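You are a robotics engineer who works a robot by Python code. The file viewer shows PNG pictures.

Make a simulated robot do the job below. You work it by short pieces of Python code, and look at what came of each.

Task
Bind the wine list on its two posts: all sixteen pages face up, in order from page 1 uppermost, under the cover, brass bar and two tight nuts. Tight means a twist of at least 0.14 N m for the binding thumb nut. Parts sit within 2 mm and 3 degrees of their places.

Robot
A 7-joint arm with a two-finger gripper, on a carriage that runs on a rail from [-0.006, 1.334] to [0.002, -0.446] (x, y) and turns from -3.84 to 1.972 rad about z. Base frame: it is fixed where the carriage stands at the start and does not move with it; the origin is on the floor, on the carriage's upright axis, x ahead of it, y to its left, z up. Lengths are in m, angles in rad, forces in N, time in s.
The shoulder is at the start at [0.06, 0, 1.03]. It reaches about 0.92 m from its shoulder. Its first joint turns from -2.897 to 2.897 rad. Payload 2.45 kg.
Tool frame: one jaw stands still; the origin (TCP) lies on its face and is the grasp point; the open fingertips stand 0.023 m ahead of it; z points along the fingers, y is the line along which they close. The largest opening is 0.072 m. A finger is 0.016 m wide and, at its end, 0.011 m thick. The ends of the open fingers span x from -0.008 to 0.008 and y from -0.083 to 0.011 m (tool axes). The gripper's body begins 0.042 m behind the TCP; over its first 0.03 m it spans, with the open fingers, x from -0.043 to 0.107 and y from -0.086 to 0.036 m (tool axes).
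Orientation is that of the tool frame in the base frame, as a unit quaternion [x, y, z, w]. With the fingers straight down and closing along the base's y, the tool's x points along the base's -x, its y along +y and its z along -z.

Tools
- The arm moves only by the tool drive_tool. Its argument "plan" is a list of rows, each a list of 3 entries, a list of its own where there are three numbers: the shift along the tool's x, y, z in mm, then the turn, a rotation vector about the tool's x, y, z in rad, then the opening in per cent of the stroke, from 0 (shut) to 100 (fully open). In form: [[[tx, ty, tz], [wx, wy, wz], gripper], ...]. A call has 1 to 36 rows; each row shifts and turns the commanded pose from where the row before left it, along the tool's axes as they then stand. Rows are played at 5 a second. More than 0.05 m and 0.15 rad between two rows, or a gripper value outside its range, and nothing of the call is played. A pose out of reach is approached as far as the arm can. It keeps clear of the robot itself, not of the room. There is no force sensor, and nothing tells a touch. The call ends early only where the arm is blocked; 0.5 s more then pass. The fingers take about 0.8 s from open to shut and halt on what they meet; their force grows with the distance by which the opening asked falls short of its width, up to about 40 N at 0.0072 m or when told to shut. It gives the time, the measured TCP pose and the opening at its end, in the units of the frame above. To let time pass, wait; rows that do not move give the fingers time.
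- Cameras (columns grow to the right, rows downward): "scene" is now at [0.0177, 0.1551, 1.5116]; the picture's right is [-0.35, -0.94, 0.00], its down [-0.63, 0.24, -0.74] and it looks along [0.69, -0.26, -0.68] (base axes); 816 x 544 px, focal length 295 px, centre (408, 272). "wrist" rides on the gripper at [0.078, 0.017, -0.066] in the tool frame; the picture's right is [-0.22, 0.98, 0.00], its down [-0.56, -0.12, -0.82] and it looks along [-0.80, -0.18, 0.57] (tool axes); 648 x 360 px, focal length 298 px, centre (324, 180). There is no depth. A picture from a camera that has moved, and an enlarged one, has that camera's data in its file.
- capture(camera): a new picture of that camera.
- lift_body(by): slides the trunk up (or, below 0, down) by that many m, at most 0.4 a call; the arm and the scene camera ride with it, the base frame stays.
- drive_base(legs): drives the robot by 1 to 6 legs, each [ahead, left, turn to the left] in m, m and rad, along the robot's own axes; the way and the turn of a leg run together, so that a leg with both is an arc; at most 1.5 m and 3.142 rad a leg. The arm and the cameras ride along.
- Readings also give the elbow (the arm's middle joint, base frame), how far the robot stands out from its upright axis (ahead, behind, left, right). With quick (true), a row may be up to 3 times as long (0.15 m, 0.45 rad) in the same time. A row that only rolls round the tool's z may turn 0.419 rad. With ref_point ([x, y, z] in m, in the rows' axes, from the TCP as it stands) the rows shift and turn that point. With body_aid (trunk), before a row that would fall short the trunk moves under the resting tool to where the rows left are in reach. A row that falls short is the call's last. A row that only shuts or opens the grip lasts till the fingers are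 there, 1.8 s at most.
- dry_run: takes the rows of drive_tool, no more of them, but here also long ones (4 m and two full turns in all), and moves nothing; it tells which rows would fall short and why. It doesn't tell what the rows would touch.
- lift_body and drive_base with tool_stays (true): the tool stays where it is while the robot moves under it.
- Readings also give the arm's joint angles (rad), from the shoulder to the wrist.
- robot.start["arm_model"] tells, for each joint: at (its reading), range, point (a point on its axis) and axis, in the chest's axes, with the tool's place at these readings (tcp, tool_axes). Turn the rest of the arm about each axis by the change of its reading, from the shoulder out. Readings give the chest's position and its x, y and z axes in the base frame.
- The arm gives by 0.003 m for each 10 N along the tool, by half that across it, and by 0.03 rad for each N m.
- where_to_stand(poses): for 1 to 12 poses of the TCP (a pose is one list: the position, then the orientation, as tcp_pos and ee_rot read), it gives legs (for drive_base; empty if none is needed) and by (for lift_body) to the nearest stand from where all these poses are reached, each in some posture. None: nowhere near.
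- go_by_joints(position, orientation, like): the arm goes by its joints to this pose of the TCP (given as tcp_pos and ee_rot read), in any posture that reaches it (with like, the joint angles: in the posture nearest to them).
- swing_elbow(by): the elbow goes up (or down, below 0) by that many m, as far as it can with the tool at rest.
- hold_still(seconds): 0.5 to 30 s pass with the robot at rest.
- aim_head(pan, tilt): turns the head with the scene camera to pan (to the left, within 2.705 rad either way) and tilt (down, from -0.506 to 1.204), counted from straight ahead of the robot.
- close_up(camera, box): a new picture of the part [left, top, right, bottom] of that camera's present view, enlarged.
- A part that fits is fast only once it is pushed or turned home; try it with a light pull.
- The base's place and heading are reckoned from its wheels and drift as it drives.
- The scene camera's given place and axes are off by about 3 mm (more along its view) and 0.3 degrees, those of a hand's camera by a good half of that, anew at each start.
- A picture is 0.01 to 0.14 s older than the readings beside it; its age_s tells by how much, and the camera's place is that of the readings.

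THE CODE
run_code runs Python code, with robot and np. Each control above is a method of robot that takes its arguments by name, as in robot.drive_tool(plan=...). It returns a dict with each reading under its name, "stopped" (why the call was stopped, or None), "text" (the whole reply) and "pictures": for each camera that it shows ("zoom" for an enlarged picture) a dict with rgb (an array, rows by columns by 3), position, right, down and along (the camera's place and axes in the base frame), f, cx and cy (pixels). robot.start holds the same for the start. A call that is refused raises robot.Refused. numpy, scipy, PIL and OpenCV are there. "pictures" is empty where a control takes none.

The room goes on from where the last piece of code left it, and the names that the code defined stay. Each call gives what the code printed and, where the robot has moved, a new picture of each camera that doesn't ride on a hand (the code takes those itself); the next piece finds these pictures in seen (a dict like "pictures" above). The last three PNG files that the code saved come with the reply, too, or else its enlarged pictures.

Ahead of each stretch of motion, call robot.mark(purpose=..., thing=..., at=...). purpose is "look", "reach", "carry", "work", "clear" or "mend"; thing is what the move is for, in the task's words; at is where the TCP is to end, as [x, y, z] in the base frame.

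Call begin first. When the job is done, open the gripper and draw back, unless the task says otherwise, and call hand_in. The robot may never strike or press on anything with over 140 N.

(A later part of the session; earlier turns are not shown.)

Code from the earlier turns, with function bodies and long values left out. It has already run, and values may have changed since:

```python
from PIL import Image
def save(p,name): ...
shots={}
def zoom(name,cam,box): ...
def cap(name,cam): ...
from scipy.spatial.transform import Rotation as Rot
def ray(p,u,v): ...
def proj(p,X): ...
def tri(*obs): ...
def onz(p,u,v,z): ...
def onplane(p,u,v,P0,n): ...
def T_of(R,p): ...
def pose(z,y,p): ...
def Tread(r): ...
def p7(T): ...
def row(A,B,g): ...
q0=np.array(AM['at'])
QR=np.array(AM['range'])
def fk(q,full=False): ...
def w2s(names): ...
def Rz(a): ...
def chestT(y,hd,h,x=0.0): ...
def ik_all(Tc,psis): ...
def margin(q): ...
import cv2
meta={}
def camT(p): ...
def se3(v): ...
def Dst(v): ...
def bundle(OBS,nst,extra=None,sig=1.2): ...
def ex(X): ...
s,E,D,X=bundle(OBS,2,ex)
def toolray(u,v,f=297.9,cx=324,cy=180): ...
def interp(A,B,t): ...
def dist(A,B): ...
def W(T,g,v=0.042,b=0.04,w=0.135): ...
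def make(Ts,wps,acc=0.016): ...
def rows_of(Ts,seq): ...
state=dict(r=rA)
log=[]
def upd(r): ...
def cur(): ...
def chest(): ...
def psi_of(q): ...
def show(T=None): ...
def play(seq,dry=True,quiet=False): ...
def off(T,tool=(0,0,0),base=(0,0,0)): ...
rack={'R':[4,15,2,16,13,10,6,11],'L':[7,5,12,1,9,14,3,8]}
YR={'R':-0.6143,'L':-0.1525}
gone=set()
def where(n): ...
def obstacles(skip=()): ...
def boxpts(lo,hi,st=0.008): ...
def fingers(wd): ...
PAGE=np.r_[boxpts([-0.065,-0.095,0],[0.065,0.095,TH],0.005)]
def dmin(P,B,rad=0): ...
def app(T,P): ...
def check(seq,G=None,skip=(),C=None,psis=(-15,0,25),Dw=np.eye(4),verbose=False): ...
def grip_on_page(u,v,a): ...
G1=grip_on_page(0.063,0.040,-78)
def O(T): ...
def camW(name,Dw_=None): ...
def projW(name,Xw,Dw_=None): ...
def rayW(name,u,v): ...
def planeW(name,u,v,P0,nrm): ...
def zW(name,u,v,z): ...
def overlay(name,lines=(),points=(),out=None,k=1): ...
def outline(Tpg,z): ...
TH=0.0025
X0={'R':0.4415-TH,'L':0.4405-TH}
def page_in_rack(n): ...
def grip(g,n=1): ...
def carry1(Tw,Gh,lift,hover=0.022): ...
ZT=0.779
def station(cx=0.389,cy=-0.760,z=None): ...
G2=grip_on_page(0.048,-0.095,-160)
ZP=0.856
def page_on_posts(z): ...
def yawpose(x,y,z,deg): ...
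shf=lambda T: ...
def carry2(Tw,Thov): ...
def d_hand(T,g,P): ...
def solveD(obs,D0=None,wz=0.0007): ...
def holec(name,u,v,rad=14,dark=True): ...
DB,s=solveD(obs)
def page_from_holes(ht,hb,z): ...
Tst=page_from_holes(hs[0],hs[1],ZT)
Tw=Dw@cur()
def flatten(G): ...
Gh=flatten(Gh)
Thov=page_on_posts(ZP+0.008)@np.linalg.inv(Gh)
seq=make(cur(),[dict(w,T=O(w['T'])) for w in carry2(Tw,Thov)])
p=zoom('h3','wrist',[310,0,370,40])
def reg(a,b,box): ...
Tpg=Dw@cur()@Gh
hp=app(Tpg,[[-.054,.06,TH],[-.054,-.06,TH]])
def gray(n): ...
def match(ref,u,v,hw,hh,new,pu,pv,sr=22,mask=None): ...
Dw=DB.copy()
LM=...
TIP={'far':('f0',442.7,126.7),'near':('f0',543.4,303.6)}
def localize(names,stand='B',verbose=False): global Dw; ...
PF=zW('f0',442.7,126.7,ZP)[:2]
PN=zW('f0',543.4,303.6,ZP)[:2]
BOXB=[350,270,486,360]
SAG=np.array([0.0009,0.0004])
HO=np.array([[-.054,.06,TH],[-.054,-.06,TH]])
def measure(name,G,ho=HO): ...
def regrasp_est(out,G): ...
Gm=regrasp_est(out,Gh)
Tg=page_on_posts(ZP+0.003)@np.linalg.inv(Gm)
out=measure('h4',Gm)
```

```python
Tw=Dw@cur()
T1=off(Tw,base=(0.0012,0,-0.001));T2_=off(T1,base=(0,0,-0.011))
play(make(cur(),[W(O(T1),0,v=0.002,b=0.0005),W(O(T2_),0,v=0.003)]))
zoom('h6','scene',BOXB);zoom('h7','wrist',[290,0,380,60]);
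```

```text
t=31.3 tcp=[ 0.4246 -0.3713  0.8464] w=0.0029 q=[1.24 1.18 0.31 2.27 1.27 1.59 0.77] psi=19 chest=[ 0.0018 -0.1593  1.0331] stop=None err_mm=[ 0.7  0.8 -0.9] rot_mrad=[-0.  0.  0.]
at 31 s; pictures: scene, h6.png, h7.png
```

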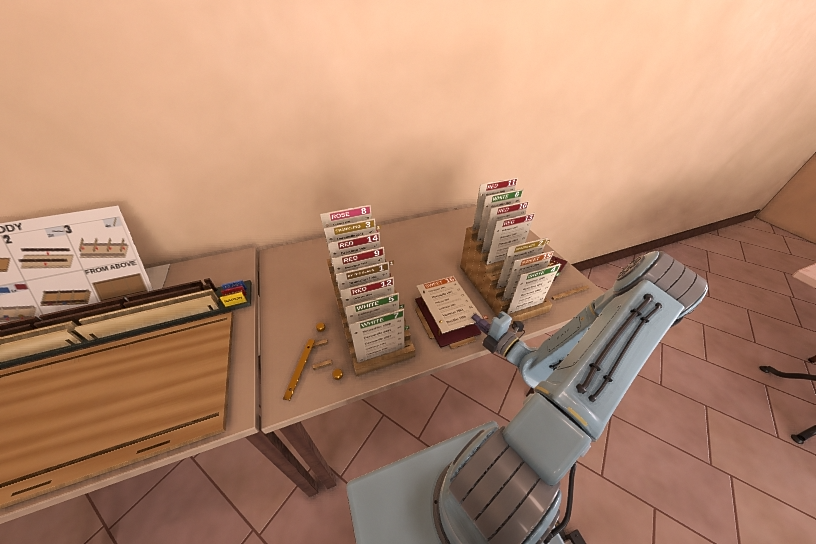

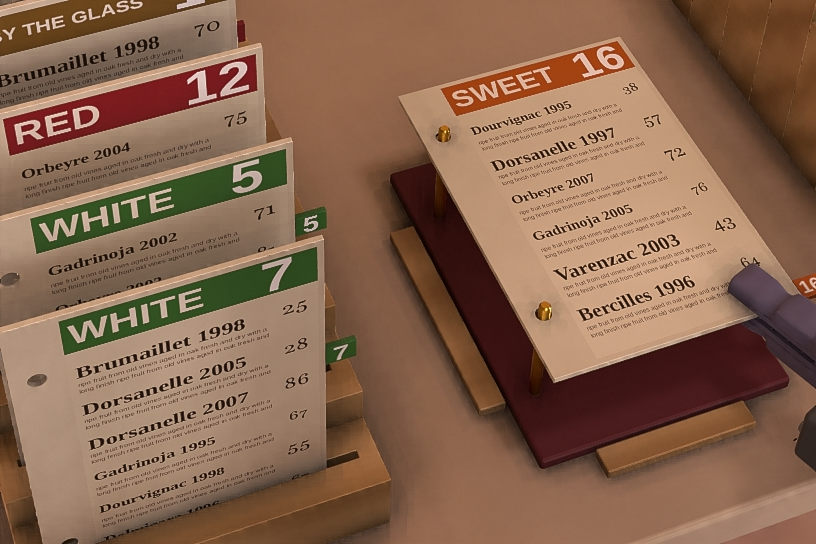

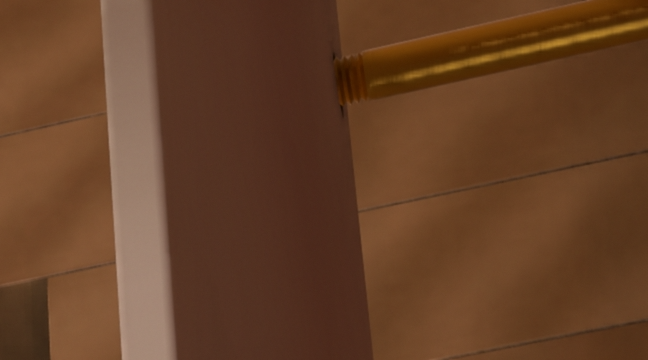

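```python
Tw=Dw@cur();T1=Tw.copy();T1[2,3]=0.822;T1[1,3]-=0.0004
play(make(cur(),[W(O(T1),0,v=0.008)]))
robot.mark(purpose='clear',thing='page 16',at=list(off(cur(),(0,0,-0.045))[:3,3]))
grip(22)
zoom('h8','scene',BOXB);cap('h9','wrist');
```

```text
t=32.5 tcp=[ 0.4234 -0.3704  0.8233] w=0.0029 q=[1.24 1.24 0.3  2.23 1.26 1.59 0.75] psi=19 chest=[ 0.0017 -0.1593  1.0331] stop=None err_mm=[-1.2  1.3  1.3] rot_mrad=[-0.  0.  0.]
t=33.1 tcp=[ 0.4235 -0.3704  0.8233] w=0.0159 q=[1.24 1.24 0.3  2.23 1.26 1.59 0.75] psi=19 chest=[ 0.0017 -0.1593  1.0331] stop=None
at 33 s; pictures: scene, h8.png, h9.png
```

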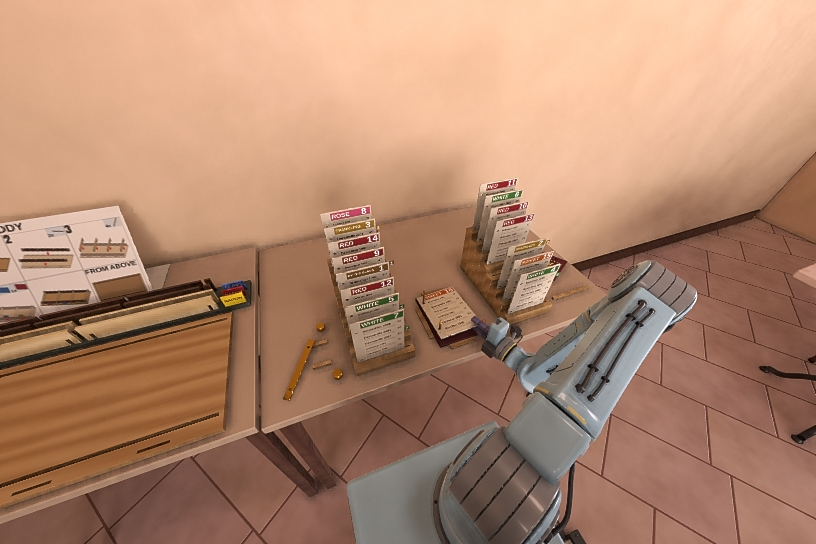

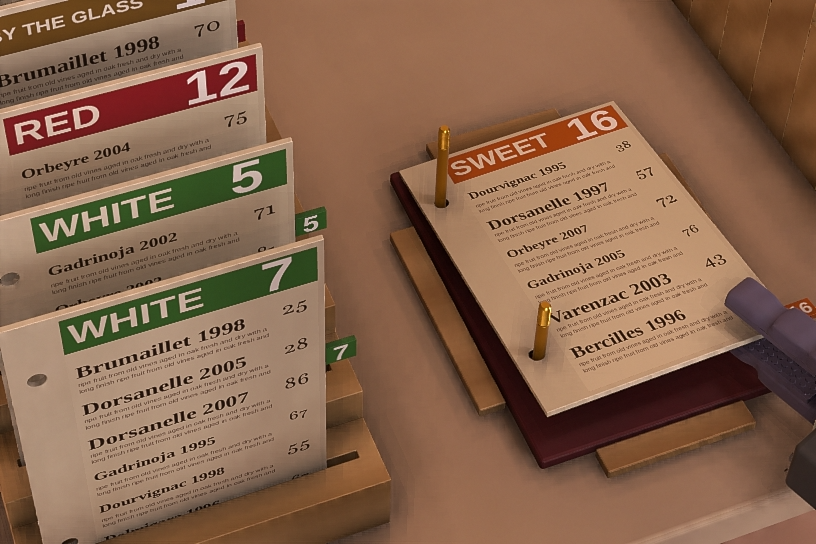

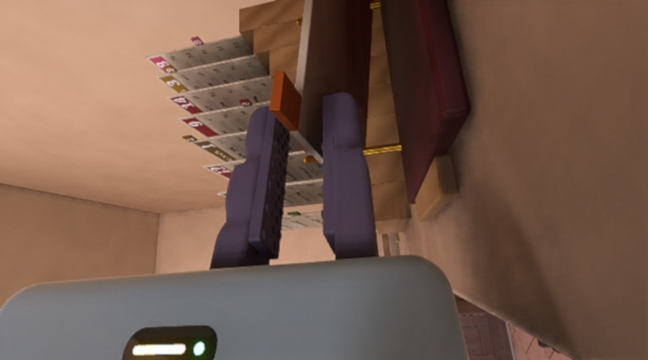

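```python
def withdraw():
    T=cur();return make(T,[W(off(T,(0,0,-0.034)),22,v=0.014,b=0.008),W(off(T,(0,0,-0.065),(0,0,0.03)),22,v=0.03)])
play(withdraw());gone.add(16)
zoom('h10','scene',BOXB)
_D=Dw.copy();Dw=D[1].copy()
LM['A']=[('b1',u,v,hw,hh,zW('b1',u,v,z)) for u,v,hw,hh,z in [(765,300,26,30,0.795),(250,402,16,18,0.785),(374,476,18,16,0.785),(208,208,12,16,0.785),(536,420,14,16,0.785),(85,410,22,30,0.82)]]
LM['A']+=[('b0',u,v,hw,hh,zW('b0',u,v,z)) for u,v,hw,hh,z in [(290,470,20,32,0.795),(338,399,16,16,0.785),(578,320,16,16,0.785),(730,442,22,26,0.775)]]
Dw=_D
YA=-0.433;YB=-0.159
def drive(y):
    upd(robot.drive_base(legs=[[0,float(y-state['r']['chest position'][1]),0]]));show()
BOXA1=[295,300,431,390];BOXA0=[425,255,561,345]
def locA():
    zoom('la1','scene',BOXA1);zoom('la0','scene',BOXA0);return localize(['la1','la0'],'A')
def locB():
    zoom('lb0','scene',BOXB);zoom('lb1','scene',[480,240,616,330]);return localize(['lb0','lb1'],'B')
```

```text
t=34.5 tcp=[ 0.3633 -0.3944  0.852 ] w=0.0159 q=[1.39 1.16 0.25 2.31 1.1  1.6  0.79] psi=15 chest=[ 0.0012 -0.1592  1.0352] stop=None err_mm=[ 0.8 -1.5 -1. ] rot_mrad=[ 1.2 -0.8 -0.8]
at 35 s; pictures: scene, h10.png
```

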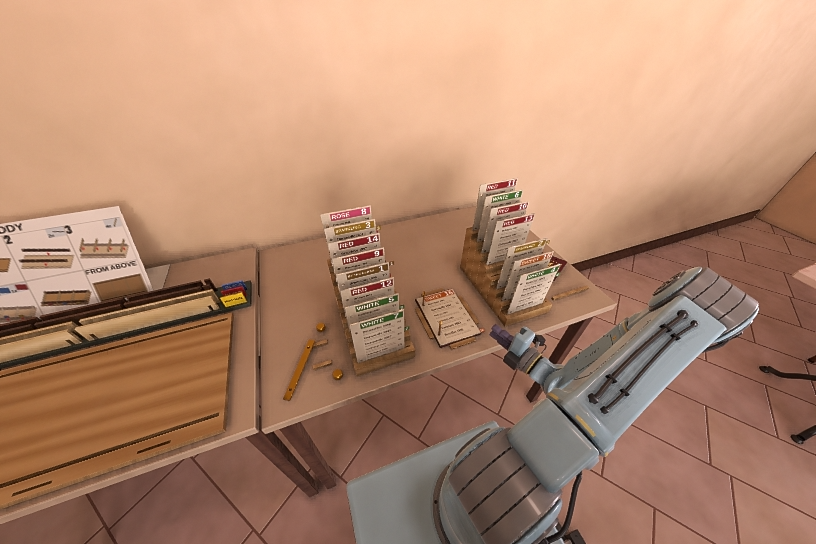

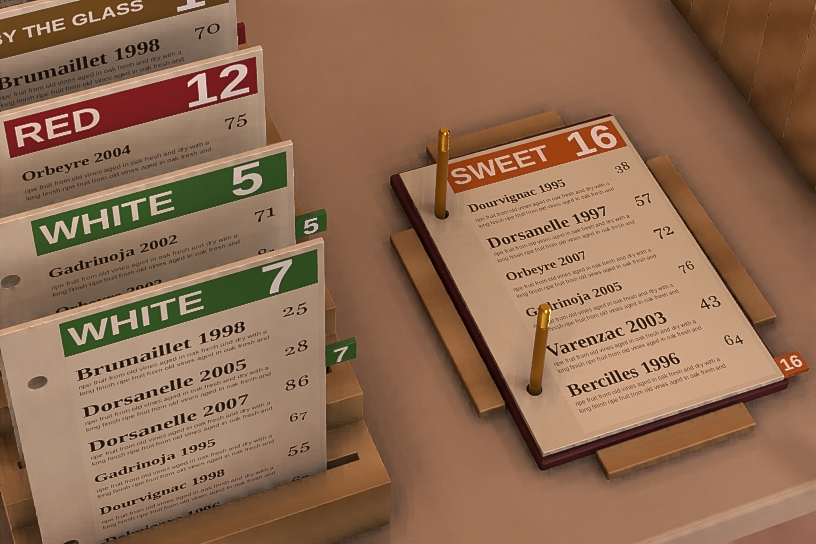

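```python
robot.mark(purpose='reach',thing='page 15',at=list((page_in_rack(15)@G1)[:3,3]))
drive(YA);locA()
def pick_seq(n,G):
    s,i=where(n);Tp=page_in_rack(n)@G;pre=off(Tp,(0,0.0055,-0.048));T0_=Dw@cur()
    if s=='R':
        m=interp(T0_,pre,0.6);m[:3,3]=[min(0.385+0.012*i,pre[0,3]-0.03),-0.715,0.5*(T0_[2,3]+pre[2,3])+0.02]
        wp=[W(m,22,b=0.06),W(off(pre,(0,0,-0.02)),22,b=0.025)]
    else:
        m=interp(T0_,pre,0.6);m[:3,3]=[0.36,-0.26,max(0.97,pre[2,3]+0.02)]
        wp=[W(m,22,b=0.06),W(off(pre,(0.005,0,-0.012)),22,b=0.02)]
    wp+=[W(off(Tp,(0,0.005,-0.012)),22,v=0.018,b=0.008),W(off(Tp,(0,0.0008,0)),22,v=0.01)]
    return make(cur(),[dict(w,T=O(w['T'])) for w in wp])
seq=pick_seq(15,G1);check(seq[:-7],Dw=Dw);check(seq,Dw=Dw,skip=(15,))
print(robot.dry_run(plan=rows_of(cur(),seq))['text'])
print([(float(round(d_hand(Dw@T,g,app(page_in_rack(15),PAGE))[0],4))) for T,g in seq[-10:]])
```

```text
t=36.6 tcp=[ 0.3639 -0.6631  0.8521] w=0.0159 q=[1.38 1.16 0.25 2.3  1.1  1.6  0.79] psi=15 chest=[ 0.002  -0.4269  1.035 ] stop=None
loc n=10 D=[-1.59 -0.47 -1.2  -0.17] maxres=0.96
13 rows {'body': (0.0467, 'table', 0), 'fingers': (0.0393, 'page4', 12), 'wrist': (0.0637, 'table', 6), 'joint': (0.3006, None, 0), 'arm': (0.0682, 'table', 8)}
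20 rows {'body': (0.0114, 'page2', 19), 'fingers': (0.0035, 'page4', 19), 'wrist': (0.0509, 'page2', 19), 'joint': (0.3006, None, 0), 'arm': (0.0682, 'table', 8)}
every row is in reach
[0.0814, 0.0695, 0.0592, 0.0503, 0.0435, 0.0292, 0.0124, 0.0051, 0.0035, 0.0008]
at 37 s; pictures: scene, la1.png, la0.png
```

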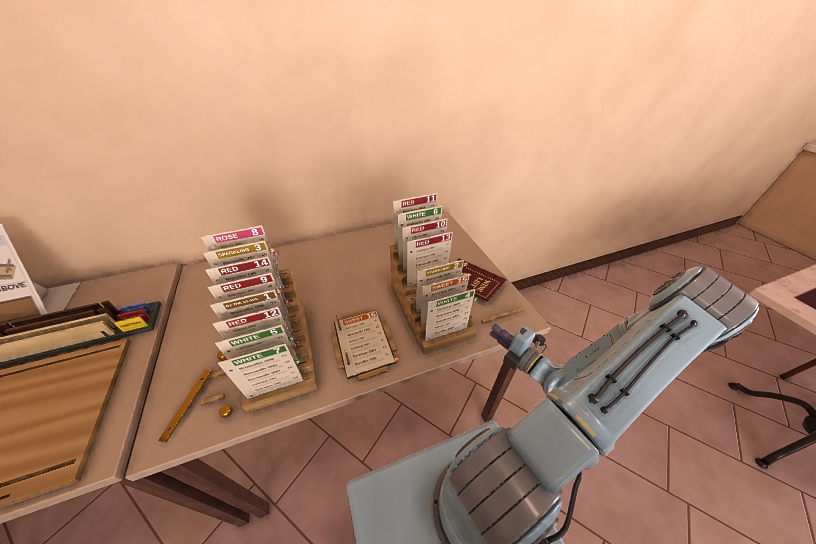

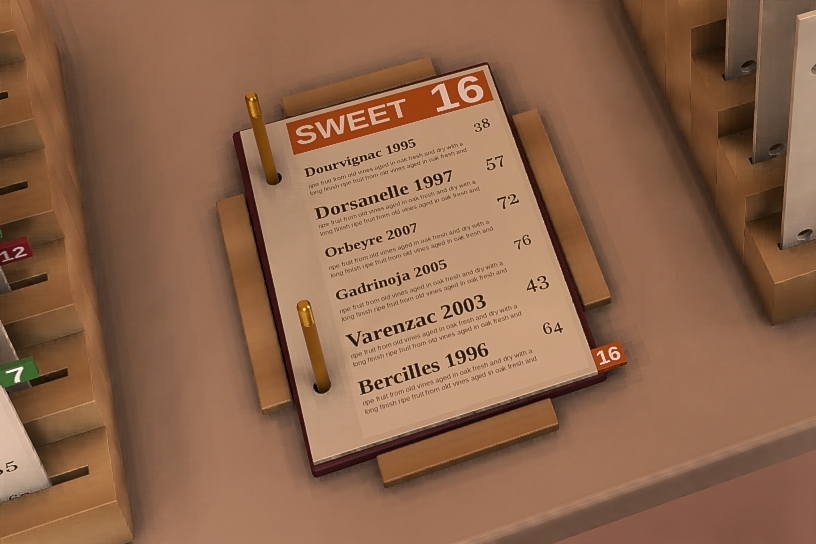

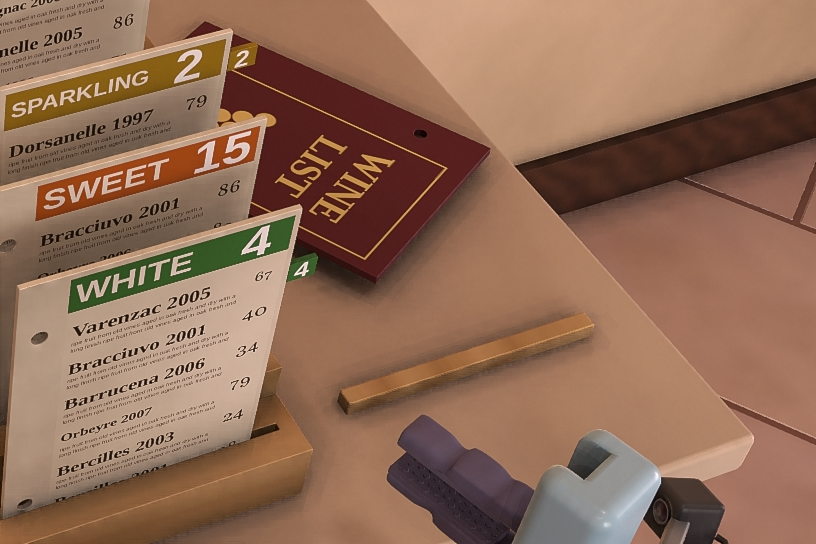

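```python
GO=18
def pick_seq(n,G):
    s,i=where(n);Tp=page_in_rack(n)@G;pre=off(Tp,(0,0.005,-0.048));T0_=Dw@cur()
    if s=='R':
        m=interp(T0_,pre,0.6);m[:3,3]=[min(0.385+0.012*i,pre[0,3]-0.03),-0.70,0.5*(T0_[2,3]+pre[2,3])+0.02]
        wp=[W(m,GO,b=0.06),W(off(pre,(0,0,-0.02)),GO,b=0.025)]
    else:
        m=interp(T0_,pre,0.6);m[:3,3]=[0.36,-0.27,max(0.97,pre[2,3]+0.02)]
        wp=[W(m,GO,b=0.06),W(off(pre,(0.005,0,-0.016)),GO,b=0.02)]
    wp+=[W(off(Tp,(0,0.0048,-0.012)),GO,v=0.014,b=0.008),W(off(Tp,(0,0.0012,0)),GO,v=0.01)]
    return make(cur(),[dict(w,T=O(w['T'])) for w in wp])
def quiet(name,cam,box=None):
    r=robot.close_up(camera=cam,box=box) if box else robot.capture(camera=cam)
    shots[name]=r['pictures']['zoom' if box else cam];return shots[name]
def zoom(name,cam,box): return quiet(name,cam,box)
def sheet(names,out='sheet',h=360):
    ims=[cv2.resize(shots[n]['rgb'],(int(shots[n]['rgb'].shape[1]*h/shots[n]['rgb'].shape[0]),h),interpolation=cv2.INTER_AREA) for n in names]
    rowsI=[np.hstack(ims[i:i+2]) for i in range(0,len(ims),2)];wd_=max(r.shape[1] for r in rowsI)
    Image.fromarray(np.vstack([np.pad(r,((0,0),(0,wd_-r.shape[1]),(0,0))) for r in rowsI])).save(out+'.png')
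play(pick_seq(15,G1))
zoom('k0','wrist',[200,0,520,220]);overlay('k0',[outline(page_in_rack(15),z) for z in (0,TH)])
```

```text
t=41.8 tcp=[ 0.4807 -0.6104  0.9401] w=0.0129 q=[ 1.21  1.15  0.82  1.65 -0.11  1.64  0.38] psi=42 chest=[ 0.0023 -0.4293  1.0338] stop=None err_mm=[ 0.   0.9 -0.1] rot_mrad=[-1.9 -1.1 -2.1]
at 42 s; pictures: scene, k0_o.png
```

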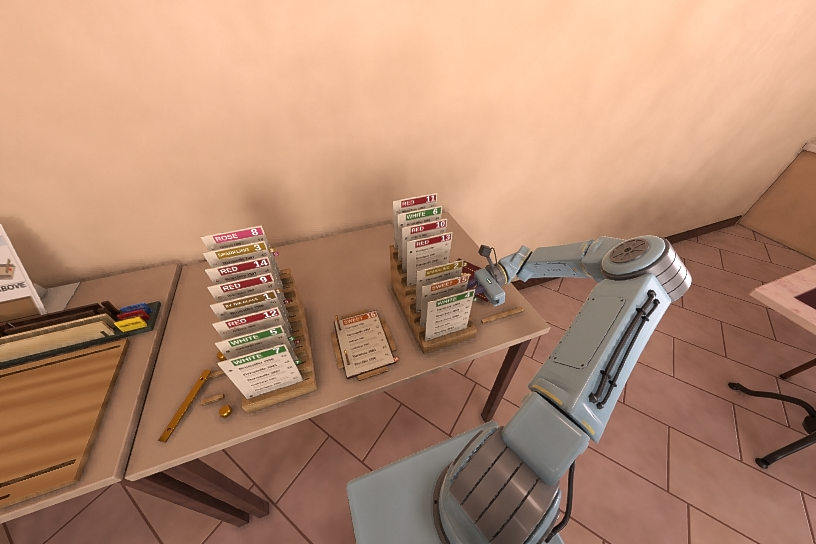

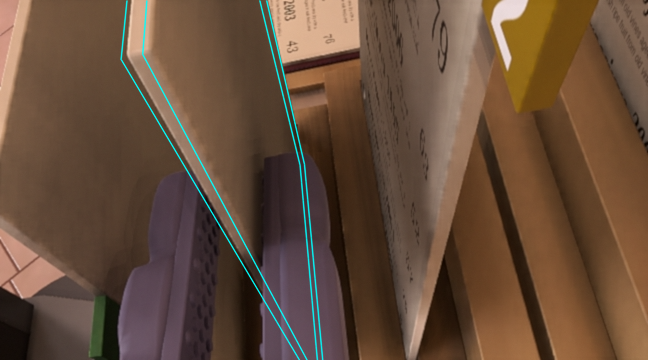

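```python
def lift_needed(n):
    s,i=where(n);tops=[0.975+0.02*j for j in range(i) if rack[s][j] not in gone]
    return max([0.811+0.02*i+0.012]+[t for t in tops])-(0.785+0.02*i)+0.04
def carry1(n,Tw,Gh):
    s,i=where(n);Ts=station(z=ZT+0.0012)@np.linalg.inv(Gh);up=off(Tw,base=(0,0,lift_needed(n)))
    wp=[W(off(Tw,base=(0,0,0.035)),0,v=0.02,b=0.01),W(up,0,v=0.036,b=0.03)]
    if s=='R':
        mid=interp(up,Ts,0.5);mid[:3,3]=[0.315,-0.80,min(up[2,3]-0.04,1.09)];wp+=[W(mid,0,b=0.09)]
    else:
        m0=interp(up,Ts,0.05);m0[:3,3]=[0.34,-0.27,min(up[2,3],1.14)];m1=interp(up,Ts,0.5);m1[:3,3]=[0.27,-0.66,0.98]
        wp+=[W(m0,0,b=0.09),W(m1,0,b=0.1)]
    wp+=[W(off(Ts,base=(-0.018,-0.008,0.075)),0,b=0.04),W(off(Ts,base=(-0.002,0,0.016)),0,v=0.03,b=0.008),W(Ts,0,v=0.008)]
    return make(cur(),[dict(w,T=O(w['T'])) for w in wp])
def close_on_page():
    grip(0);wd_=state['r']['gripper_width']
    if not 0.001<wd_<0.0045: raise RuntimeError(f'grip width {wd_}')
def to_station(n,go=True):
    global Gh,Tst
    Tw=Dw@cur();Gh=flatten(np.linalg.inv(Tw)@page_in_rack(n));seq=carry1(n,Tw,Gh)
    k0=next(k for k,(T,g) in enumerate(seq) if (Dw@T)[2,3]>Tw[2,3]+0.045);k1=next(k for k,(T,g) in enumerate(seq) if (Dw@T)[2,3]<ZT+0.035)
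    w=check(seq[k0:k1],G=Gh,skip=(n,),Dw=Dw,psis=(0,25,45))
    if w['page'][0]<0.011 or w['arm'][0]<0.01 or w['wrist'][0]<0.01: raise RuntimeError('clearance')
    if not go: return seq
    robot.mark(purpose='carry',thing=f'page {n}, to the table edge for a regrip at its foot',at=list(seq[-1][0][:3,3]))
    play(seq);Tst=Dw@cur()@Gh;print('page at',Tst[:3,3],'tilt mrad',(Tst[:2,2]*1000).round(1))
close_on_page();to_station(15)
zoom('k1','scene',[450,280,600,380]);T_=Tst.copy();overlay('k1',[outline(T_,TH)],points=app(T_,HO))
```

```text
t=42.4 tcp=[ 0.4805 -0.6103  0.9402] w=0.0035 q=[ 1.21  1.15  0.82  1.65 -0.11  1.65  0.38] psi=42 chest=[ 0.0022 -0.4293  1.0338] stop=None
21 rows {'body': (0.0227, 'page2', 0), 'fingers': (0.0164, 'page2', 0), 'wrist': (0.0505, 'page2', 0), 'page': (0.0245, 'stepR2', 0), 'joint': (0.5582, None, 19), 'arm': (0.1009, 'page2', 0)}
t=48.1 tcp=[ 0.3306 -0.7986  0.7807] w=0.0028 q=[1.45 1.31 0.12 1.9  0.97 1.76 0.97] psi=7 chest=[ 0.0013 -0.4289  1.0383] stop=None err_mm=[1.5 0.6 0.3] rot_mrad=[ 1.3 -2.9  2.8]
page at [ 0.3903 -0.7593  0.7808] tilt mrad [-2.9 -1.3]
at 48 s; pictures: scene, k1_o.png
```

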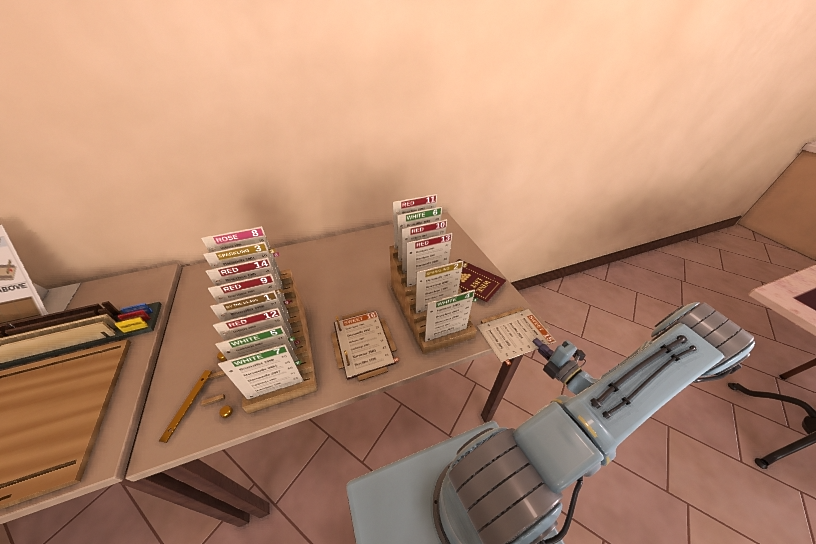

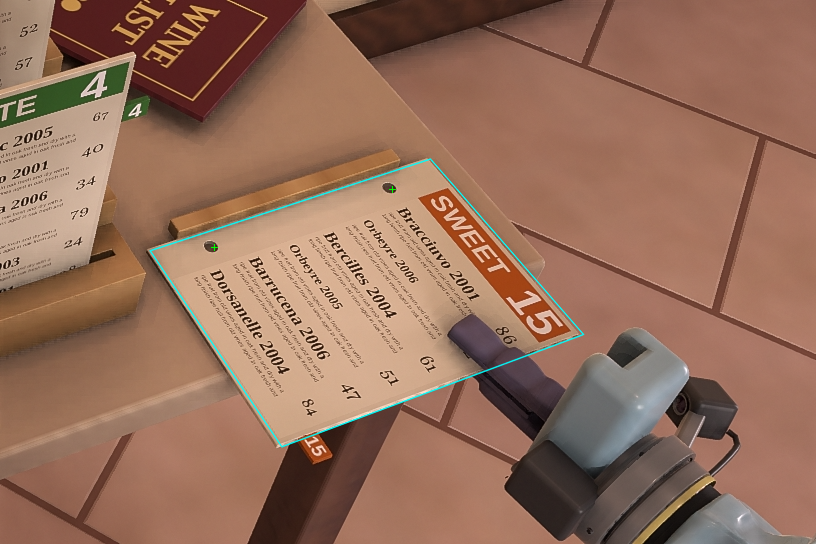

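```python
def release_station(n,atA):
    Tw=Dw@cur();lo=Tw.copy();lo[2,3]=ZT-0.0045
    wp=[W(lo,GO,v=0.004,b=0.001),W(off(lo,(0,0,-0.042)),GO,v=0.025,b=0.012)]
    if atA: wp+=[W(yawpose(0.27,-0.875,ZT-0.0045,-70),GO)]
    else: wp+=[W(yawpose(0.255,-0.70,ZT-0.0045,-42),GO,b=0.05),W(yawpose(0.285,-0.605,ZT-0.0045,-70),GO)]
    T=cur();seq=[(T,GO),(T,GO)]+make(T,[dict(w,T=O(w['T'])) for w in wp])
    P=np.r_[app(Tst,PAGE),app(Tst,boxpts([0.065,-0.095,0],[0.08,0.095,TH],0.005))];P[:,2]+=ZT-Tst[2,3]
    dd=[d_hand(Dw@T,g,P)[0] for T,g in seq];k=next(k for k,(T,g) in enumerate(seq) if dist(T,seq[0][0])[0]>0.045)
    print('swing clearance',round(min(dd[k:]),3))
    if min(dd[k:])<0.006: raise RuntimeError('swing')
    robot.mark(purpose='clear',thing=f'page {n}',at=list(seq[-1][0][:3,3]));play(seq)
def find_on_station():
    global Tst
    T_=Tst.copy();T_[2,3]=ZT;hp=app(T_,HO);hp[:,2]=ZT+TH;hs=[]
    for h in hp:
        c=holec('lb1',*projW('lb1',h),15)
        if c is None or not 13<c[3]<19: raise RuntimeError(f'station hole {c}')
        hs.append(zW('lb1',c[0],c[1],ZT+TH))
    print('station holes vs expected mm',((np.array(hs)-hp)[:,:2]*1000).round(1).tolist())
    if np.abs(np.array(hs)-hp).max()>0.006: raise RuntimeError('page moved')
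    Tst=page_from_holes(hs[0],hs[1],ZT)
def regrip(n,atA):
    global Gh
    robot.mark(purpose='reach',thing=f'page {n}, by its foot',at=list(O(Tst@G2)[:3,3]))
    if atA: drive(YB)
    locB();find_on_station();T2=Tst@G2
    seq=make(cur(),[W(O(off(T2,(0,0.0045,-0.042))),GO,b=0.015),W(O(off(T2,(0,0.004,-0.002))),GO,v=0.015,b=0.002),W(O(off(T2,(0,-0.0002,0))),GO,v=0.004)])
    play(seq);zoom('g0','wrist',[240,0,460,200]);close_on_page();Gh=flatten(np.linalg.inv(Dw@cur())@Tst)
release_station(15,True);regrip(15,True)
zoom('g1','scene',[500,270,636,360]);sheet(['g0','g1'])
```

```text
swing clearance 0.005
Traceback (most recent call last):
  File "code39", line 29, in <module>
    release_station(15,True);regrip(15,True)
    ~~~~~~~~~~~~~~~^^^^^^^^^
  File "code39", line 10, in release_station
    if min(dd[k:])<0.006: raise RuntimeError('swing')
                          ^^^^^^^^^^^^^^^^^^^^^^^^^^^
RuntimeError: swing
at 48 s; pictures: none, as the robot has not moved
```

```python
def release_station(n,atA):
    Tw=Dw@cur();lo=Tw.copy();lo[2,3]=ZT-0.0045
    wp=[W(lo,GO,v=0.004,b=0.001),W(off(lo,(0,0,-0.05)),GO,v=0.025,b=0.012)]
    if atA: wp+=[W(yawpose(0.27,-0.875,ZT-0.0045,-70),GO)]
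    else: wp+=[W(yawpose(0.262,-0.70,ZT-0.0045,-40),GO,b=0.05),W(yawpose(0.285,-0.60,ZT-0.0045,-70),GO)]
    T=cur();seq=[(T,GO),(T,GO)]+make(T,[dict(w,T=O(w['T'])) for w in wp])
    P=np.r_[app(Tst,PAGE),app(Tst,boxpts([0.065,-0.095,0],[0.08,0.095,TH],0.005))];P[:,2]+=ZT-Tst[2,3]
    dd=[d_hand(Dw@T,g,P)[0] for T,g in seq];k=next(k for k,(T,g) in enumerate(seq) if dist(T,seq[0][0])[0]>0.048)
    print('swing clearance',round(min(dd[k:]),3))
    if min(dd[k:])<0.006: raise RuntimeError('swing')
    robot.mark(purpose='clear',thing=f'page {n}',at=list(seq[-1][0][:3,3]));play(seq)
release_station(15,True);regrip(15,True)
zoom('g1','scene',[500,270,636,360]);sheet(['g0','g1'])
```

```text
swing clearance 0.008
t=52.1 tcp=[ 0.2728 -0.8737  0.7726] w=0.0128 q=[ 1.65  1.51  0.55  2.2   1.87  2.42 -0.05] psi=43 chest=[ 0.0025 -0.4288  1.0331] stop=None err_mm=[ 0.5  0.5 -2.1] rot_mrad=[ 5.8 -0.4  1. ]
t=54.2 tcp=[ 0.2735 -0.6097  0.7723] w=0.0128 q=[ 1.65  1.51  0.55  2.2   1.87  2.42 -0.05] psi=43 chest=[ 0.0017 -0.1632  1.0317] stop=None
loc n=9 D=[-1.24 -0.03 -1.21  0.01] maxres=1.16
station holes vs expected mm [[2.0, 0.1], [2.3, 0.2]]
t=56.4 tcp=[ 0.3443 -0.6648  0.7807] w=0.0128 q=[1.58 1.51 0.69 1.98 2.19 2.09 0.12] psi=49 chest=[ 0.0005 -0.1624  1.0328] stop=None err_mm=[-1.8 -1.2  1.5] rot_mrad=[ 4.4 -0.7  0.2]
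t=57.2 tcp=[ 0.3443 -0.6648  0.7811] w=0.0027 q=[1.58 1.51 0.69 1.98 2.19 2.09 0.12] psi=49 chest=[ 0.0005 -0.1624  1.0328] stop=None
at 57 s; pictures: scene, sheet.png
```

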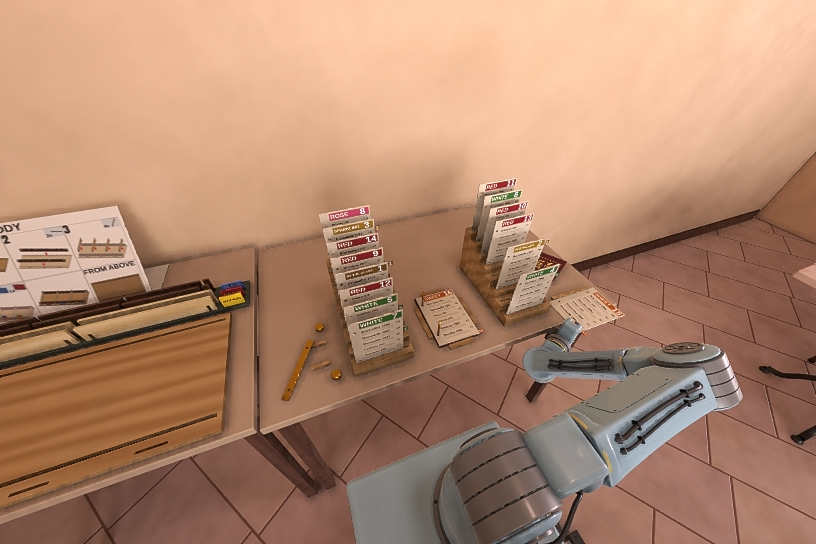

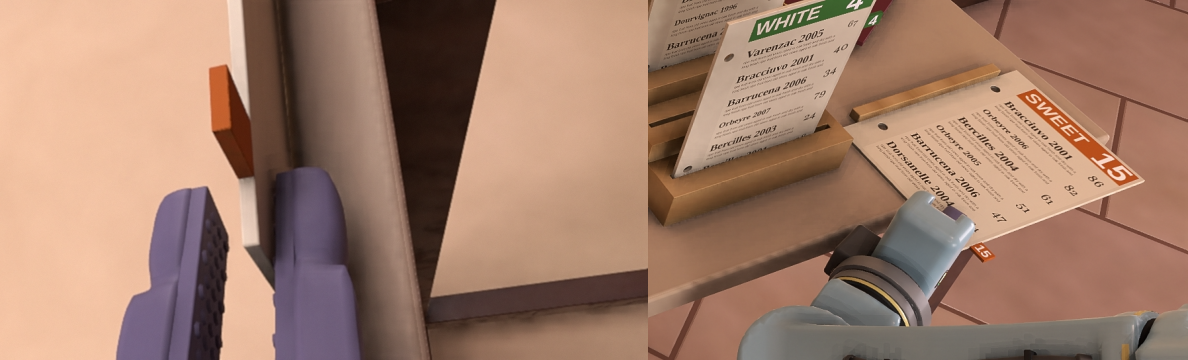

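```python
def station(cx=0.388,cy=-0.760,z=None): return T_of(np.array([[-1,0,0],[0,-1,0],[0,0,1.]]),[cx,cy,ZT if z is None else z])
def measure(name,G,sag=True,ho=HO,tips=True):
    zoom(name,'scene',BOXB);localize([name]);hp=app(Dw@cur()@G,ho);hp[:,2]-=SAG*sag;out=[]
    for h in hp:
        c=holec(name,*projW(name,h),16)
        if c is None or not(13<c[3]<19.5): raise RuntimeError(f'hole not found {c}')
        out.append(zW(name,c[0],c[1],h[2]))
    out=np.array(out);print('holes-posts mm',((out[:,:2]-[PF,PN])*1000).round(2).tolist(),'gap',((out[:,2]-ho[:,2]-ZP)*1000).round(1),'vs model',((out-hp)[:,:2]*1000).round(1).tolist(),'spacing',round(np.linalg.norm(out[0]-out[1])*1000,1))
    return out
def tips_show(name):
    zoom(name,'scene',BOXB);o=[]
    for P in (PF,PN):
        u,v=np.round(projW(name,np.r_[P,ZP-0.001])).astype(int);c=shots[name]['rgb'][v-2:v+3,u-2:u+3].reshape(-1,3).astype(float);o.append(round(float(np.median(c[:,2]/c[:,0])),2))
    print('tip blue/red',o);return max(o)<0.42
def find_tips(name):
    o=[]
    for k,P in (('far',PF),('near',PN)):
        ref,u,v=TIP[k];m=match(ref,u+(0 if k=='far' else 0.3),v+8,4,9,name,*(projW(name,np.r_[P,ZP])+[0,8]),sr=6)
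        o.append(None if m is None else (zW(name,m[0]-(0 if k=='far' else 0.3),m[1]-8,ZP)[:2],m[2]))
    return o
FF=np.zeros(3)
def to_hover(n):
    Tw=Dw@cur();Thov=off(page_on_posts(ZP+0.0075)@np.linalg.inv(Gh),base=FF)
    seq=make(cur(),[dict(w,T=O(w['T'])) for w in carry2(Tw,Thov)])
    robot.mark(purpose='carry',thing=f'page {n}' if n else 'cover',at=list(O(Thov)[:3,3]));play(seq)
def thread(n):
    out=measure('m0',Gh);Gm=regrasp_est(out,Gh);c=np.abs(out[:,:2]-[PF,PN]).max();Gi=np.linalg.inv(Gm)
    if c>0.003:
        play(make(cur(),[W(O(page_on_posts(ZP+0.0035)@Gi),0,v=0.004)]))
        out=measure('m1',Gm,sag=False);Gm=regrasp_est(out,Gm);Gi=np.linalg.inv(Gm)
    zoom('m2','wrist',[300,0,380,50])
    play(make(cur(),[W(O(page_on_posts(ZP+0.002)@Gi),0,v=0.002,b=0.0005),W(O(page_on_posts(ZP-0.009)@Gi),0,v=0.003)]))
    if not tips_show('m3'): sheet(['m2','m3']);raise RuntimeError('tips not through')
    return Gi
def lay(n,Gi):
    z=max(0.822,0.788+TH*len(gone)+0.0165)
    if z<ZP-0.011: play(make(cur(),[W(O(page_on_posts(z)@Gi),0,v=0.009)]))
    T=cur();seq=[(T,GO),(T,GO)]+make(T,[W(off(T,(0,0,-0.034)),GO,v=0.014,b=0.008),W(off(T,(0,0,-0.065),(0,0,0.03)),GO,v=0.03)])
    robot.mark(purpose='clear',thing=f'page {n}',at=list(seq[-1][0][:3,3]));play(seq);gone.add(n);zoom('m4','scene',BOXB)
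tp=find_tips('lb0');print([(((t[0]-P)*1000).round(2),round(t[1],2)) for t,P in zip(tp,(PF,PN)) if t])
to_hover(15);Gi=thread(15);sheet(['m0','m2','m3'])
```

```text
[(array([-0.05, -0.1 ]), 0.94), (array([ 0.01, -0.1 ]), 0.88)]
t=61.7 tcp=[ 0.4298 -0.3694  0.8641] w=0.0027 q=[1.44 1.23 0.56 2.3  1.39 1.26 0.85] psi=34 chest=[ 0.0018 -0.162   1.0342] stop=None err_mm=[0.2 1.9 0.6] rot_mrad=[-5.4  2.1  2.3]
loc n=4 D=[-1.08 -1.03  0.87 -0.08] maxres=0.68
holes-posts mm [[2.87, 3.89], [2.88, 3.31]] gap [6.2 7. ] vs model [[3.1, 1.4], [2.6, 1.4]] spacing 120.6
t=62.3 tcp=[ 0.426  -0.3736  0.8587] w=0.0027 q=[1.45 1.24 0.55 2.29 1.37 1.27 0.84] psi=34 chest=[ 0.0018 -0.1622  1.0342] stop=None err_mm=[-0.4 -1.1 -1.1] rot_mrad=[ 2.9 -6.5 -5.4]
loc n=3 D=[-1.04 -1.18  1.65 -0.08] maxres=0.50
holes-posts mm [[0.59, -1.27], [0.95, -0.95]] gap [3.7 2.9] vs model [[0.7, 0.4], [0.5, 0.1]] spacing 120.2
t=63.6 tcp=[ 0.4273 -0.3723  0.8472] w=0.0027 q=[1.44 1.26 0.54 2.28 1.36 1.27 0.84] psi=34 chest=[ 0.0018 -0.162   1.0342] stop=None err_mm=[ 1.8  0.5 -0.1] rot_mrad=[1.6 6.5 2.4]
tip blue/red [0.14, 0.12]
at 64 s; pictures: scene, sheet.png
```

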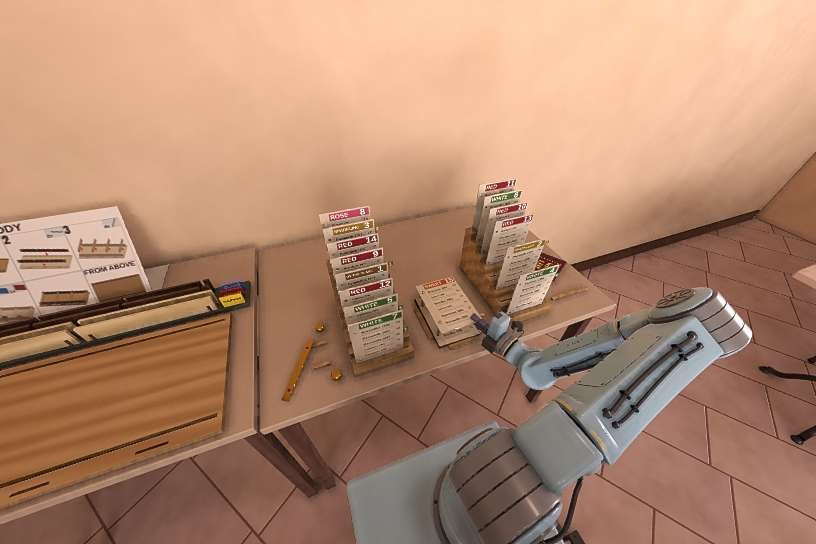

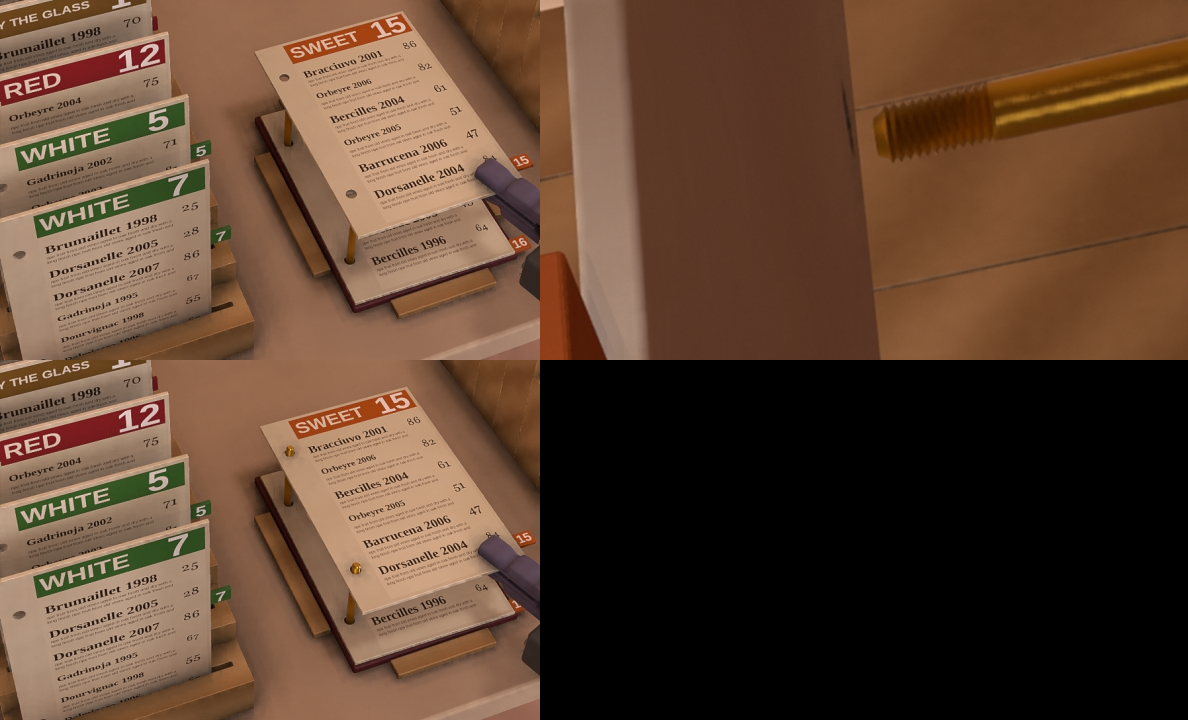

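```python
def lay(n):
    z=max(0.822,0.788+TH*len(gone)+0.0165);Tw=Dw@cur()
    if z<Tw[2,3]-0.003:
        T1=Tw.copy();T1[2,3]=z;play(make(cur(),[W(O(T1),0,v=0.009)]),quiet=True)
    T=cur();seq=[(T,GO),(T,GO)]+make(T,[W(off(T,(0,0,-0.034)),GO,v=0.014,b=0.008),W(off(T,(0,0,-0.065),(0,0,0.03)),GO,v=0.03)])
    robot.mark(purpose='clear',thing=f'page {n}',at=list(seq[-1][0][:3,3]));play(seq);gone.add(n);zoom('m4','scene',BOXB)
lay(15)
FF=np.array([-0.003,-0.0014,0])
locB()
GL=grip_on_page(0.063,0.035,-90)
seq=pick_seq(14,GL);check(seq[:-7],Dw=Dw,psis=(0,20,40));check(seq,Dw=Dw,skip=(14,),psis=(0,20,40))
print(robot.dry_run(plan=rows_of(cur(),seq))['text'])
zoom('n0','scene',[300,190,436,290]);overlay('n0',[outline(page_in_rack(n),TH)[2:4] for n in rack['L']]);sheet(['m4'])
```

```text
t=66.8 tcp=[ 0.365  -0.3954  0.8528] w=0.0126 q=[1.58 1.22 0.47 2.32 1.18 1.3  0.9 ] psi=29 chest=[ 0.0013 -0.162   1.0313] stop=None err_mm=[ 0.6  0.4 -0.1] rot_mrad=[-2.  -0.3 -2. ]
loc n=8 D=[-1.24 -0.79  0.63  0.02] maxres=0.54
14 rows {'body': (0.0496, 'page4', 3), 'fingers': (0.0354, 'page1', 13), 'wrist': (0.0065, 'page4', 11), 'joint': (0.1707, None, 6), 'arm': (0.0096, 'page4', 11)}
21 rows {'body': (0.026, 'page9', 20), 'fingers': (0.0067, 'page9', 20), 'wrist': (0.0065, 'page4', 11), 'joint': (0.1707, None, 6), 'arm': (0.0096, 'page4', 11)}
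every row is in reach
at 67 s; pictures: scene, n0_o.png, sheet.png
```

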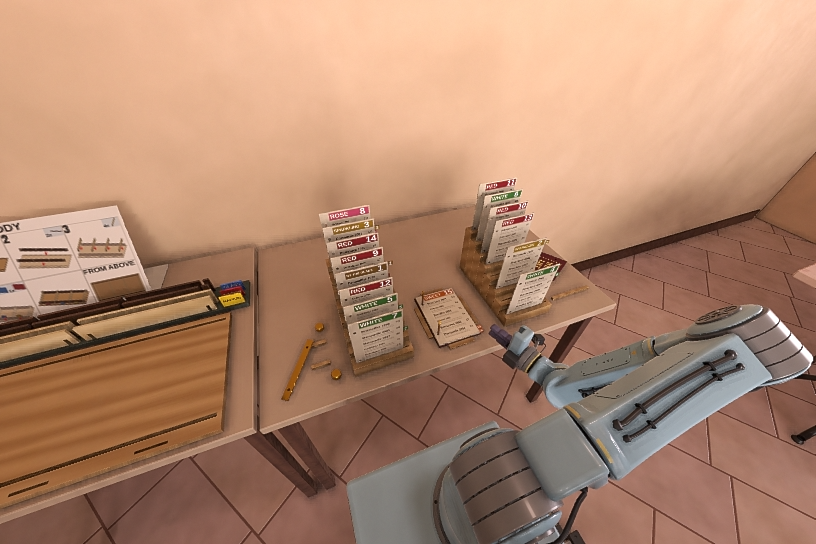

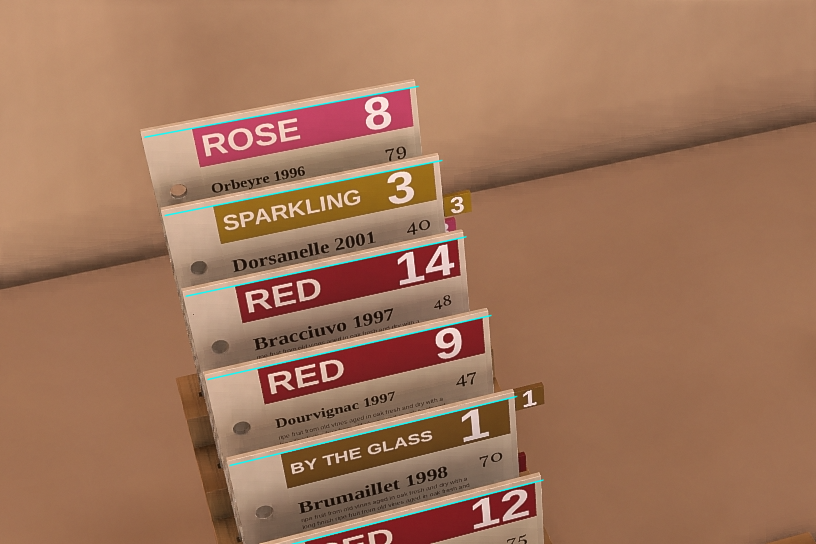

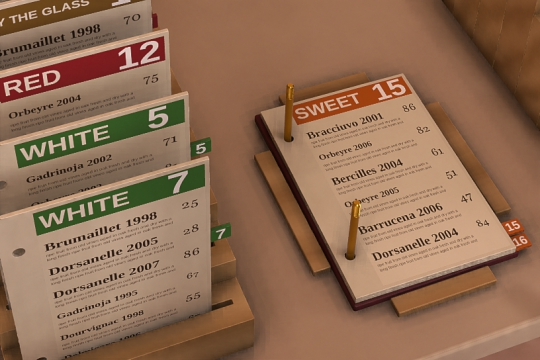

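```python
X0['L']=0.4415-TH;YR['L']=-0.1518
def pick_seq(n,G,stop=False):
    s,i=where(n);Tp=page_in_rack(n)@G;pre=off(Tp,(0,0.005,-0.048));T0_=Dw@cur()
    if s=='R':
        m=interp(T0_,pre,0.6);m[:3,3]=[min(0.385+0.012*i,pre[0,3]-0.03),-0.70,0.5*(T0_[2,3]+pre[2,3])+0.02]
        wp=[W(m,GO,b=0.06),W(off(pre,(0,0,-0.02)),GO,b=0.025)]
    else:
        m=interp(T0_,pre,0.7);m[:3,3]=[min(0.40,pre[0,3]-0.05),-0.235,max(0.95,pre[2,3]-0.01)]
        wp=[W(m,GO,b=0.06),W(off(pre,(0,0,-0.012)),GO,b=0.018)]
    if stop: wp+=[W(off(Tp,(0,0.0048,-0.04)),GO,v=0.014)]
    else: wp+=[W(off(Tp,(0,0.0048,-0.012)),GO,v=0.014,b=0.008),W(off(Tp,(0,0.0012,0)),GO,v=0.01)]
    return make(cur(),[dict(w,T=O(w['T'])) for w in wp])
seq=pick_seq(14,GL,True);w=check(seq,Dw=Dw,skip=(14,),psis=(0,20,40))
if min(w['wrist'][0],w['arm'][0])>0.025 and w['fingers'][0]>0.012:
    robot.mark(purpose='reach',thing='page 14',at=list(O(page_in_rack(14)@GL)[:3,3]))
    play(seq);zoom('k0','wrist',[200,0,520,220]);overlay('k0',[outline(page_in_rack(n),z) for n in (9,14,3) for z in (0,TH)],k=1.5)
```

```text
18 rows {'body': (0.0409, 'page4', 3), 'fingers': (0.0104, 'page9', 17), 'wrist': (0.0201, 'page4', 11), 'joint': (0.2301, None, 4), 'arm': (0.0208, 'page2', 13)}
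at 67 s; pictures: none, as the robot has not moved
```

```python
def jac(q):
    T,P,A=fk(q,True);return T,np.vstack([np.cross(A,T[:3,3]-P).T,A.T])
def simq(q,seq,C,wt=np.ones(7),pull=0.0,qp=None):
    q=np.array(q,float);Ci=np.linalg.inv(C);out=[];Tprev=fk(q);Wi=np.diag(1/wt)
    for T,g in seq:
        Tc=Ci@T
        for t in (0.25,0.5,0.75,1,1):
            Tt=interp(Tprev,Tc,t);Tn,J=jac(q);e=np.r_[Tt[:3,3]-Tn[:3,3],Rot.from_matrix(Tt[:3,:3]@Tn[:3,:3].T).as_rotvec()]
            Jp=Wi@J.T@np.linalg.inv(J@Wi@J.T+1e-6*np.eye(6));q=q+Jp@e
            if pull: q=q+(np.eye(7)-Jp@J)@((qp-q)*pull/5)
        out.append(q.copy());Tprev=Tc
    return np.array(out)
byt={l['time_s']:l for l in log}
def Cof(l): return T_of(np.array(l['chest axes']).T,l['chest position'])
def mkseq(a,b,f): return make(Tread(byt[a]),f(Tread(byt[a]),Tread(byt[b])))
def f_c2(A,B): return carry2(A,B)
def f_sw(A,B): return [W(off(A,(0,0,-0.05)),0,v=0.025,b=0.012),W(B,0)]
def f_c1(A,B):
    up=off(A,base=(0,0,0.215));mid=interp(up,B,0.5);mid[:3,3]=[0.32,-0.8,1.09];return [W(up,0,b=0.03),W(mid,0,b=0.09),W(off(B,base=(-0.012,-0.008,0.08)),0,b=0.05),W(B,0)]
def f_pk(A,B):
    m=interp(A,B,0.6);m[:3,3]=[0.397,-0.70,0.92];return [W(m,0,b=0.06),W(off(B,(0,0.005,-0.068)),0,b=0.025),W(B,0)]
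f_l=lambda A,B:[W(B,0)]
tests=[(8.5,14.2,f_c1),(16.4,19.5,f_sw),(21.5,23.4,f_l),(24.1,29.1,f_c2),(36.6,41.8,f_pk),(42.4,48.1,f_c1),(48.1,52.1,f_sw),(54.2,56.4,f_l),(57.2,61.7,f_c2)]
print('real',[round(psi_of(byt[b]['joint angles'])) for a,b,f in tests])
SQ=[mkseq(*t) for t in tests]
for name,kw in {'pinv':{},'pull':dict(pull=0.01,qp=q0),'mid':dict(pull=0.01,qp=QR.mean(1)),'w':dict(wt=np.array([2,2,1.5,1.5,1,1,1.]))}.items():
    print(name,[round(psi_of(simq(byt[a]['joint angles'],s,Cof(byt[a]),**kw)[-1])) for (a,b,f),s in zip(tests,SQ)])
Q=simq(state['r']['joint angles'],seq,chest());print([round(psi_of(q)) for q in Q]);print(Q[-1])
```

```text
real [-21, 17, 33, 18, 42, 7, 43, 49, 34]
pinv [-33, 5, 32, 18, 42, 7, 42, 48, 34]
pull [-33, 7, 34, 16, 35, -4, 41, 50, 28]
mid [-32, 9, 32, 17, 39, 4, 43, 48, 30]
w [-33, 3, 29, 21, 40, 12, 35, 48, 38]
[30, 33, 35, 38, 40, 42, 44, 45, 46, 48, 49, 50, 51, 51, 52, 53, 53, 53]
[0.8729 1.2325 1.0053 1.4301 0.1911 1.5009 0.638 ]
at 67 s; pictures: none, as the robot has not moved
```

```python
def armcheck(seq,q=None,C=None,skip=(),pr=True):
    C=chest() if C is None else C;Q=simq(state['r']['joint angles'] if q is None else q,seq,C);B=obstacles(skip);w={}
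    for j,q_ in enumerate(Q):
        T,P,A=fk(q_,True);P=app(Dw@C,P)
        for k,pts,rad in (('upper',np.linspace(P[2],P[3],8),0.06),('elbow',P[3:4],0.08),('fore',np.linspace(P[3],P[5],12),0.052),('wrist',np.linspace(P[5],P[6],4),0.052)):
            d,nm=dmin(pts,B,rad)
            if k not in w or d<w[k][0]: w[k]=(round(float(d),3),nm,j)
    mg=min(margin(q_) for q_ in Q)
    if pr: print('arm',w,'joint margin',round(mg,2),'psi',round(psi_of(Q[0])),'->',round(psi_of(Q[-1])))
    return min(v[0] for v in w.values()),Q
armcheck(seq)
for a_ in (-90,-80,-72):
    G_=grip_on_page(0.063,0.04,a_);s_=pick_seq(14,G_);armcheck(s_,skip=(14,))
q=np.array(state['r']['joint angles'])
for ps in (0,10,20):
    sol=[s for s in ik_all(fk(q),[np.radians(ps)]) if s[1]==1][0];print(ps,sol[2].round(2),sol[3].round(3));armcheck(pick_seq(14,GL),q=sol[2],skip=(14,))
print(fk(q,True)[1][3])
```

```text
arm {'upper': (0.144, 'page4', 16), 'elbow': (0.124, 'page4', 16), 'fore': (0.024, 'page2', 13), 'wrist': (0.031, 'page4', 11)} joint margin 0.23 psi 30 -> 53
arm {'upper': (0.147, 'page4', 16), 'elbow': (0.127, 'page4', 16), 'fore': (0.024, 'page2', 13), 'wrist': (0.031, 'page4', 11)} joint margin 0.23 psi 30 -> 53
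arm {'upper': (0.185, 'page4', 17), 'elbow': (0.165, 'page4', 17), 'fore': (0.034, 'page2', 13), 'wrist': (0.034, 'page2', 13)} joint margin 0.23 psi 30 -> 47
arm {'upper': (0.214, 'page4', 19), 'elbow': (0.194, 'page4', 19), 'fore': (0.046, 'page2', 13), 'wrist': (0.043, 'page3', 21)} joint margin 0.23 psi 30 -> 43
0 [ 1.15  1.12 -0.    2.32  1.02  1.94  0.64] [ 0.217 -0.348  0.142]
arm {'upper': (0.202, 'page2', 16), 'elbow': (0.182, 'page2', 16), 'fore': (0.031, 'page4', 11), 'wrist': (0.031, 'page4', 11)} joint margin 0.23 psi 2 -> 27
10 [1.3  1.13 0.17 2.32 1.09 1.71 0.74] [ 0.167 -0.368  0.138]
arm {'upper': (0.181, 'page4', 16), 'elbow': (0.161, 'page4', 16), 'fore': (0.03, 'page2', 13), 'wrist': (0.031, 'page4', 11)} joint margin 0.23 psi 12 -> 37
20 [1.46 1.17 0.33 2.32 1.15 1.48 0.83] [ 0.117 -0.384  0.126]
arm {'upper': (0.16, 'page4', 16), 'elbow': (0.14, 'page4', 16), 'fore': (0.026, 'page2', 13), 'wrist': (0.031, 'page4', 11)} joint margin 0.23 psi 22 -> 46
[ 0.0736 -0.3926  0.109 ]
at 67 s; pictures: none, as the robot has not moved
```

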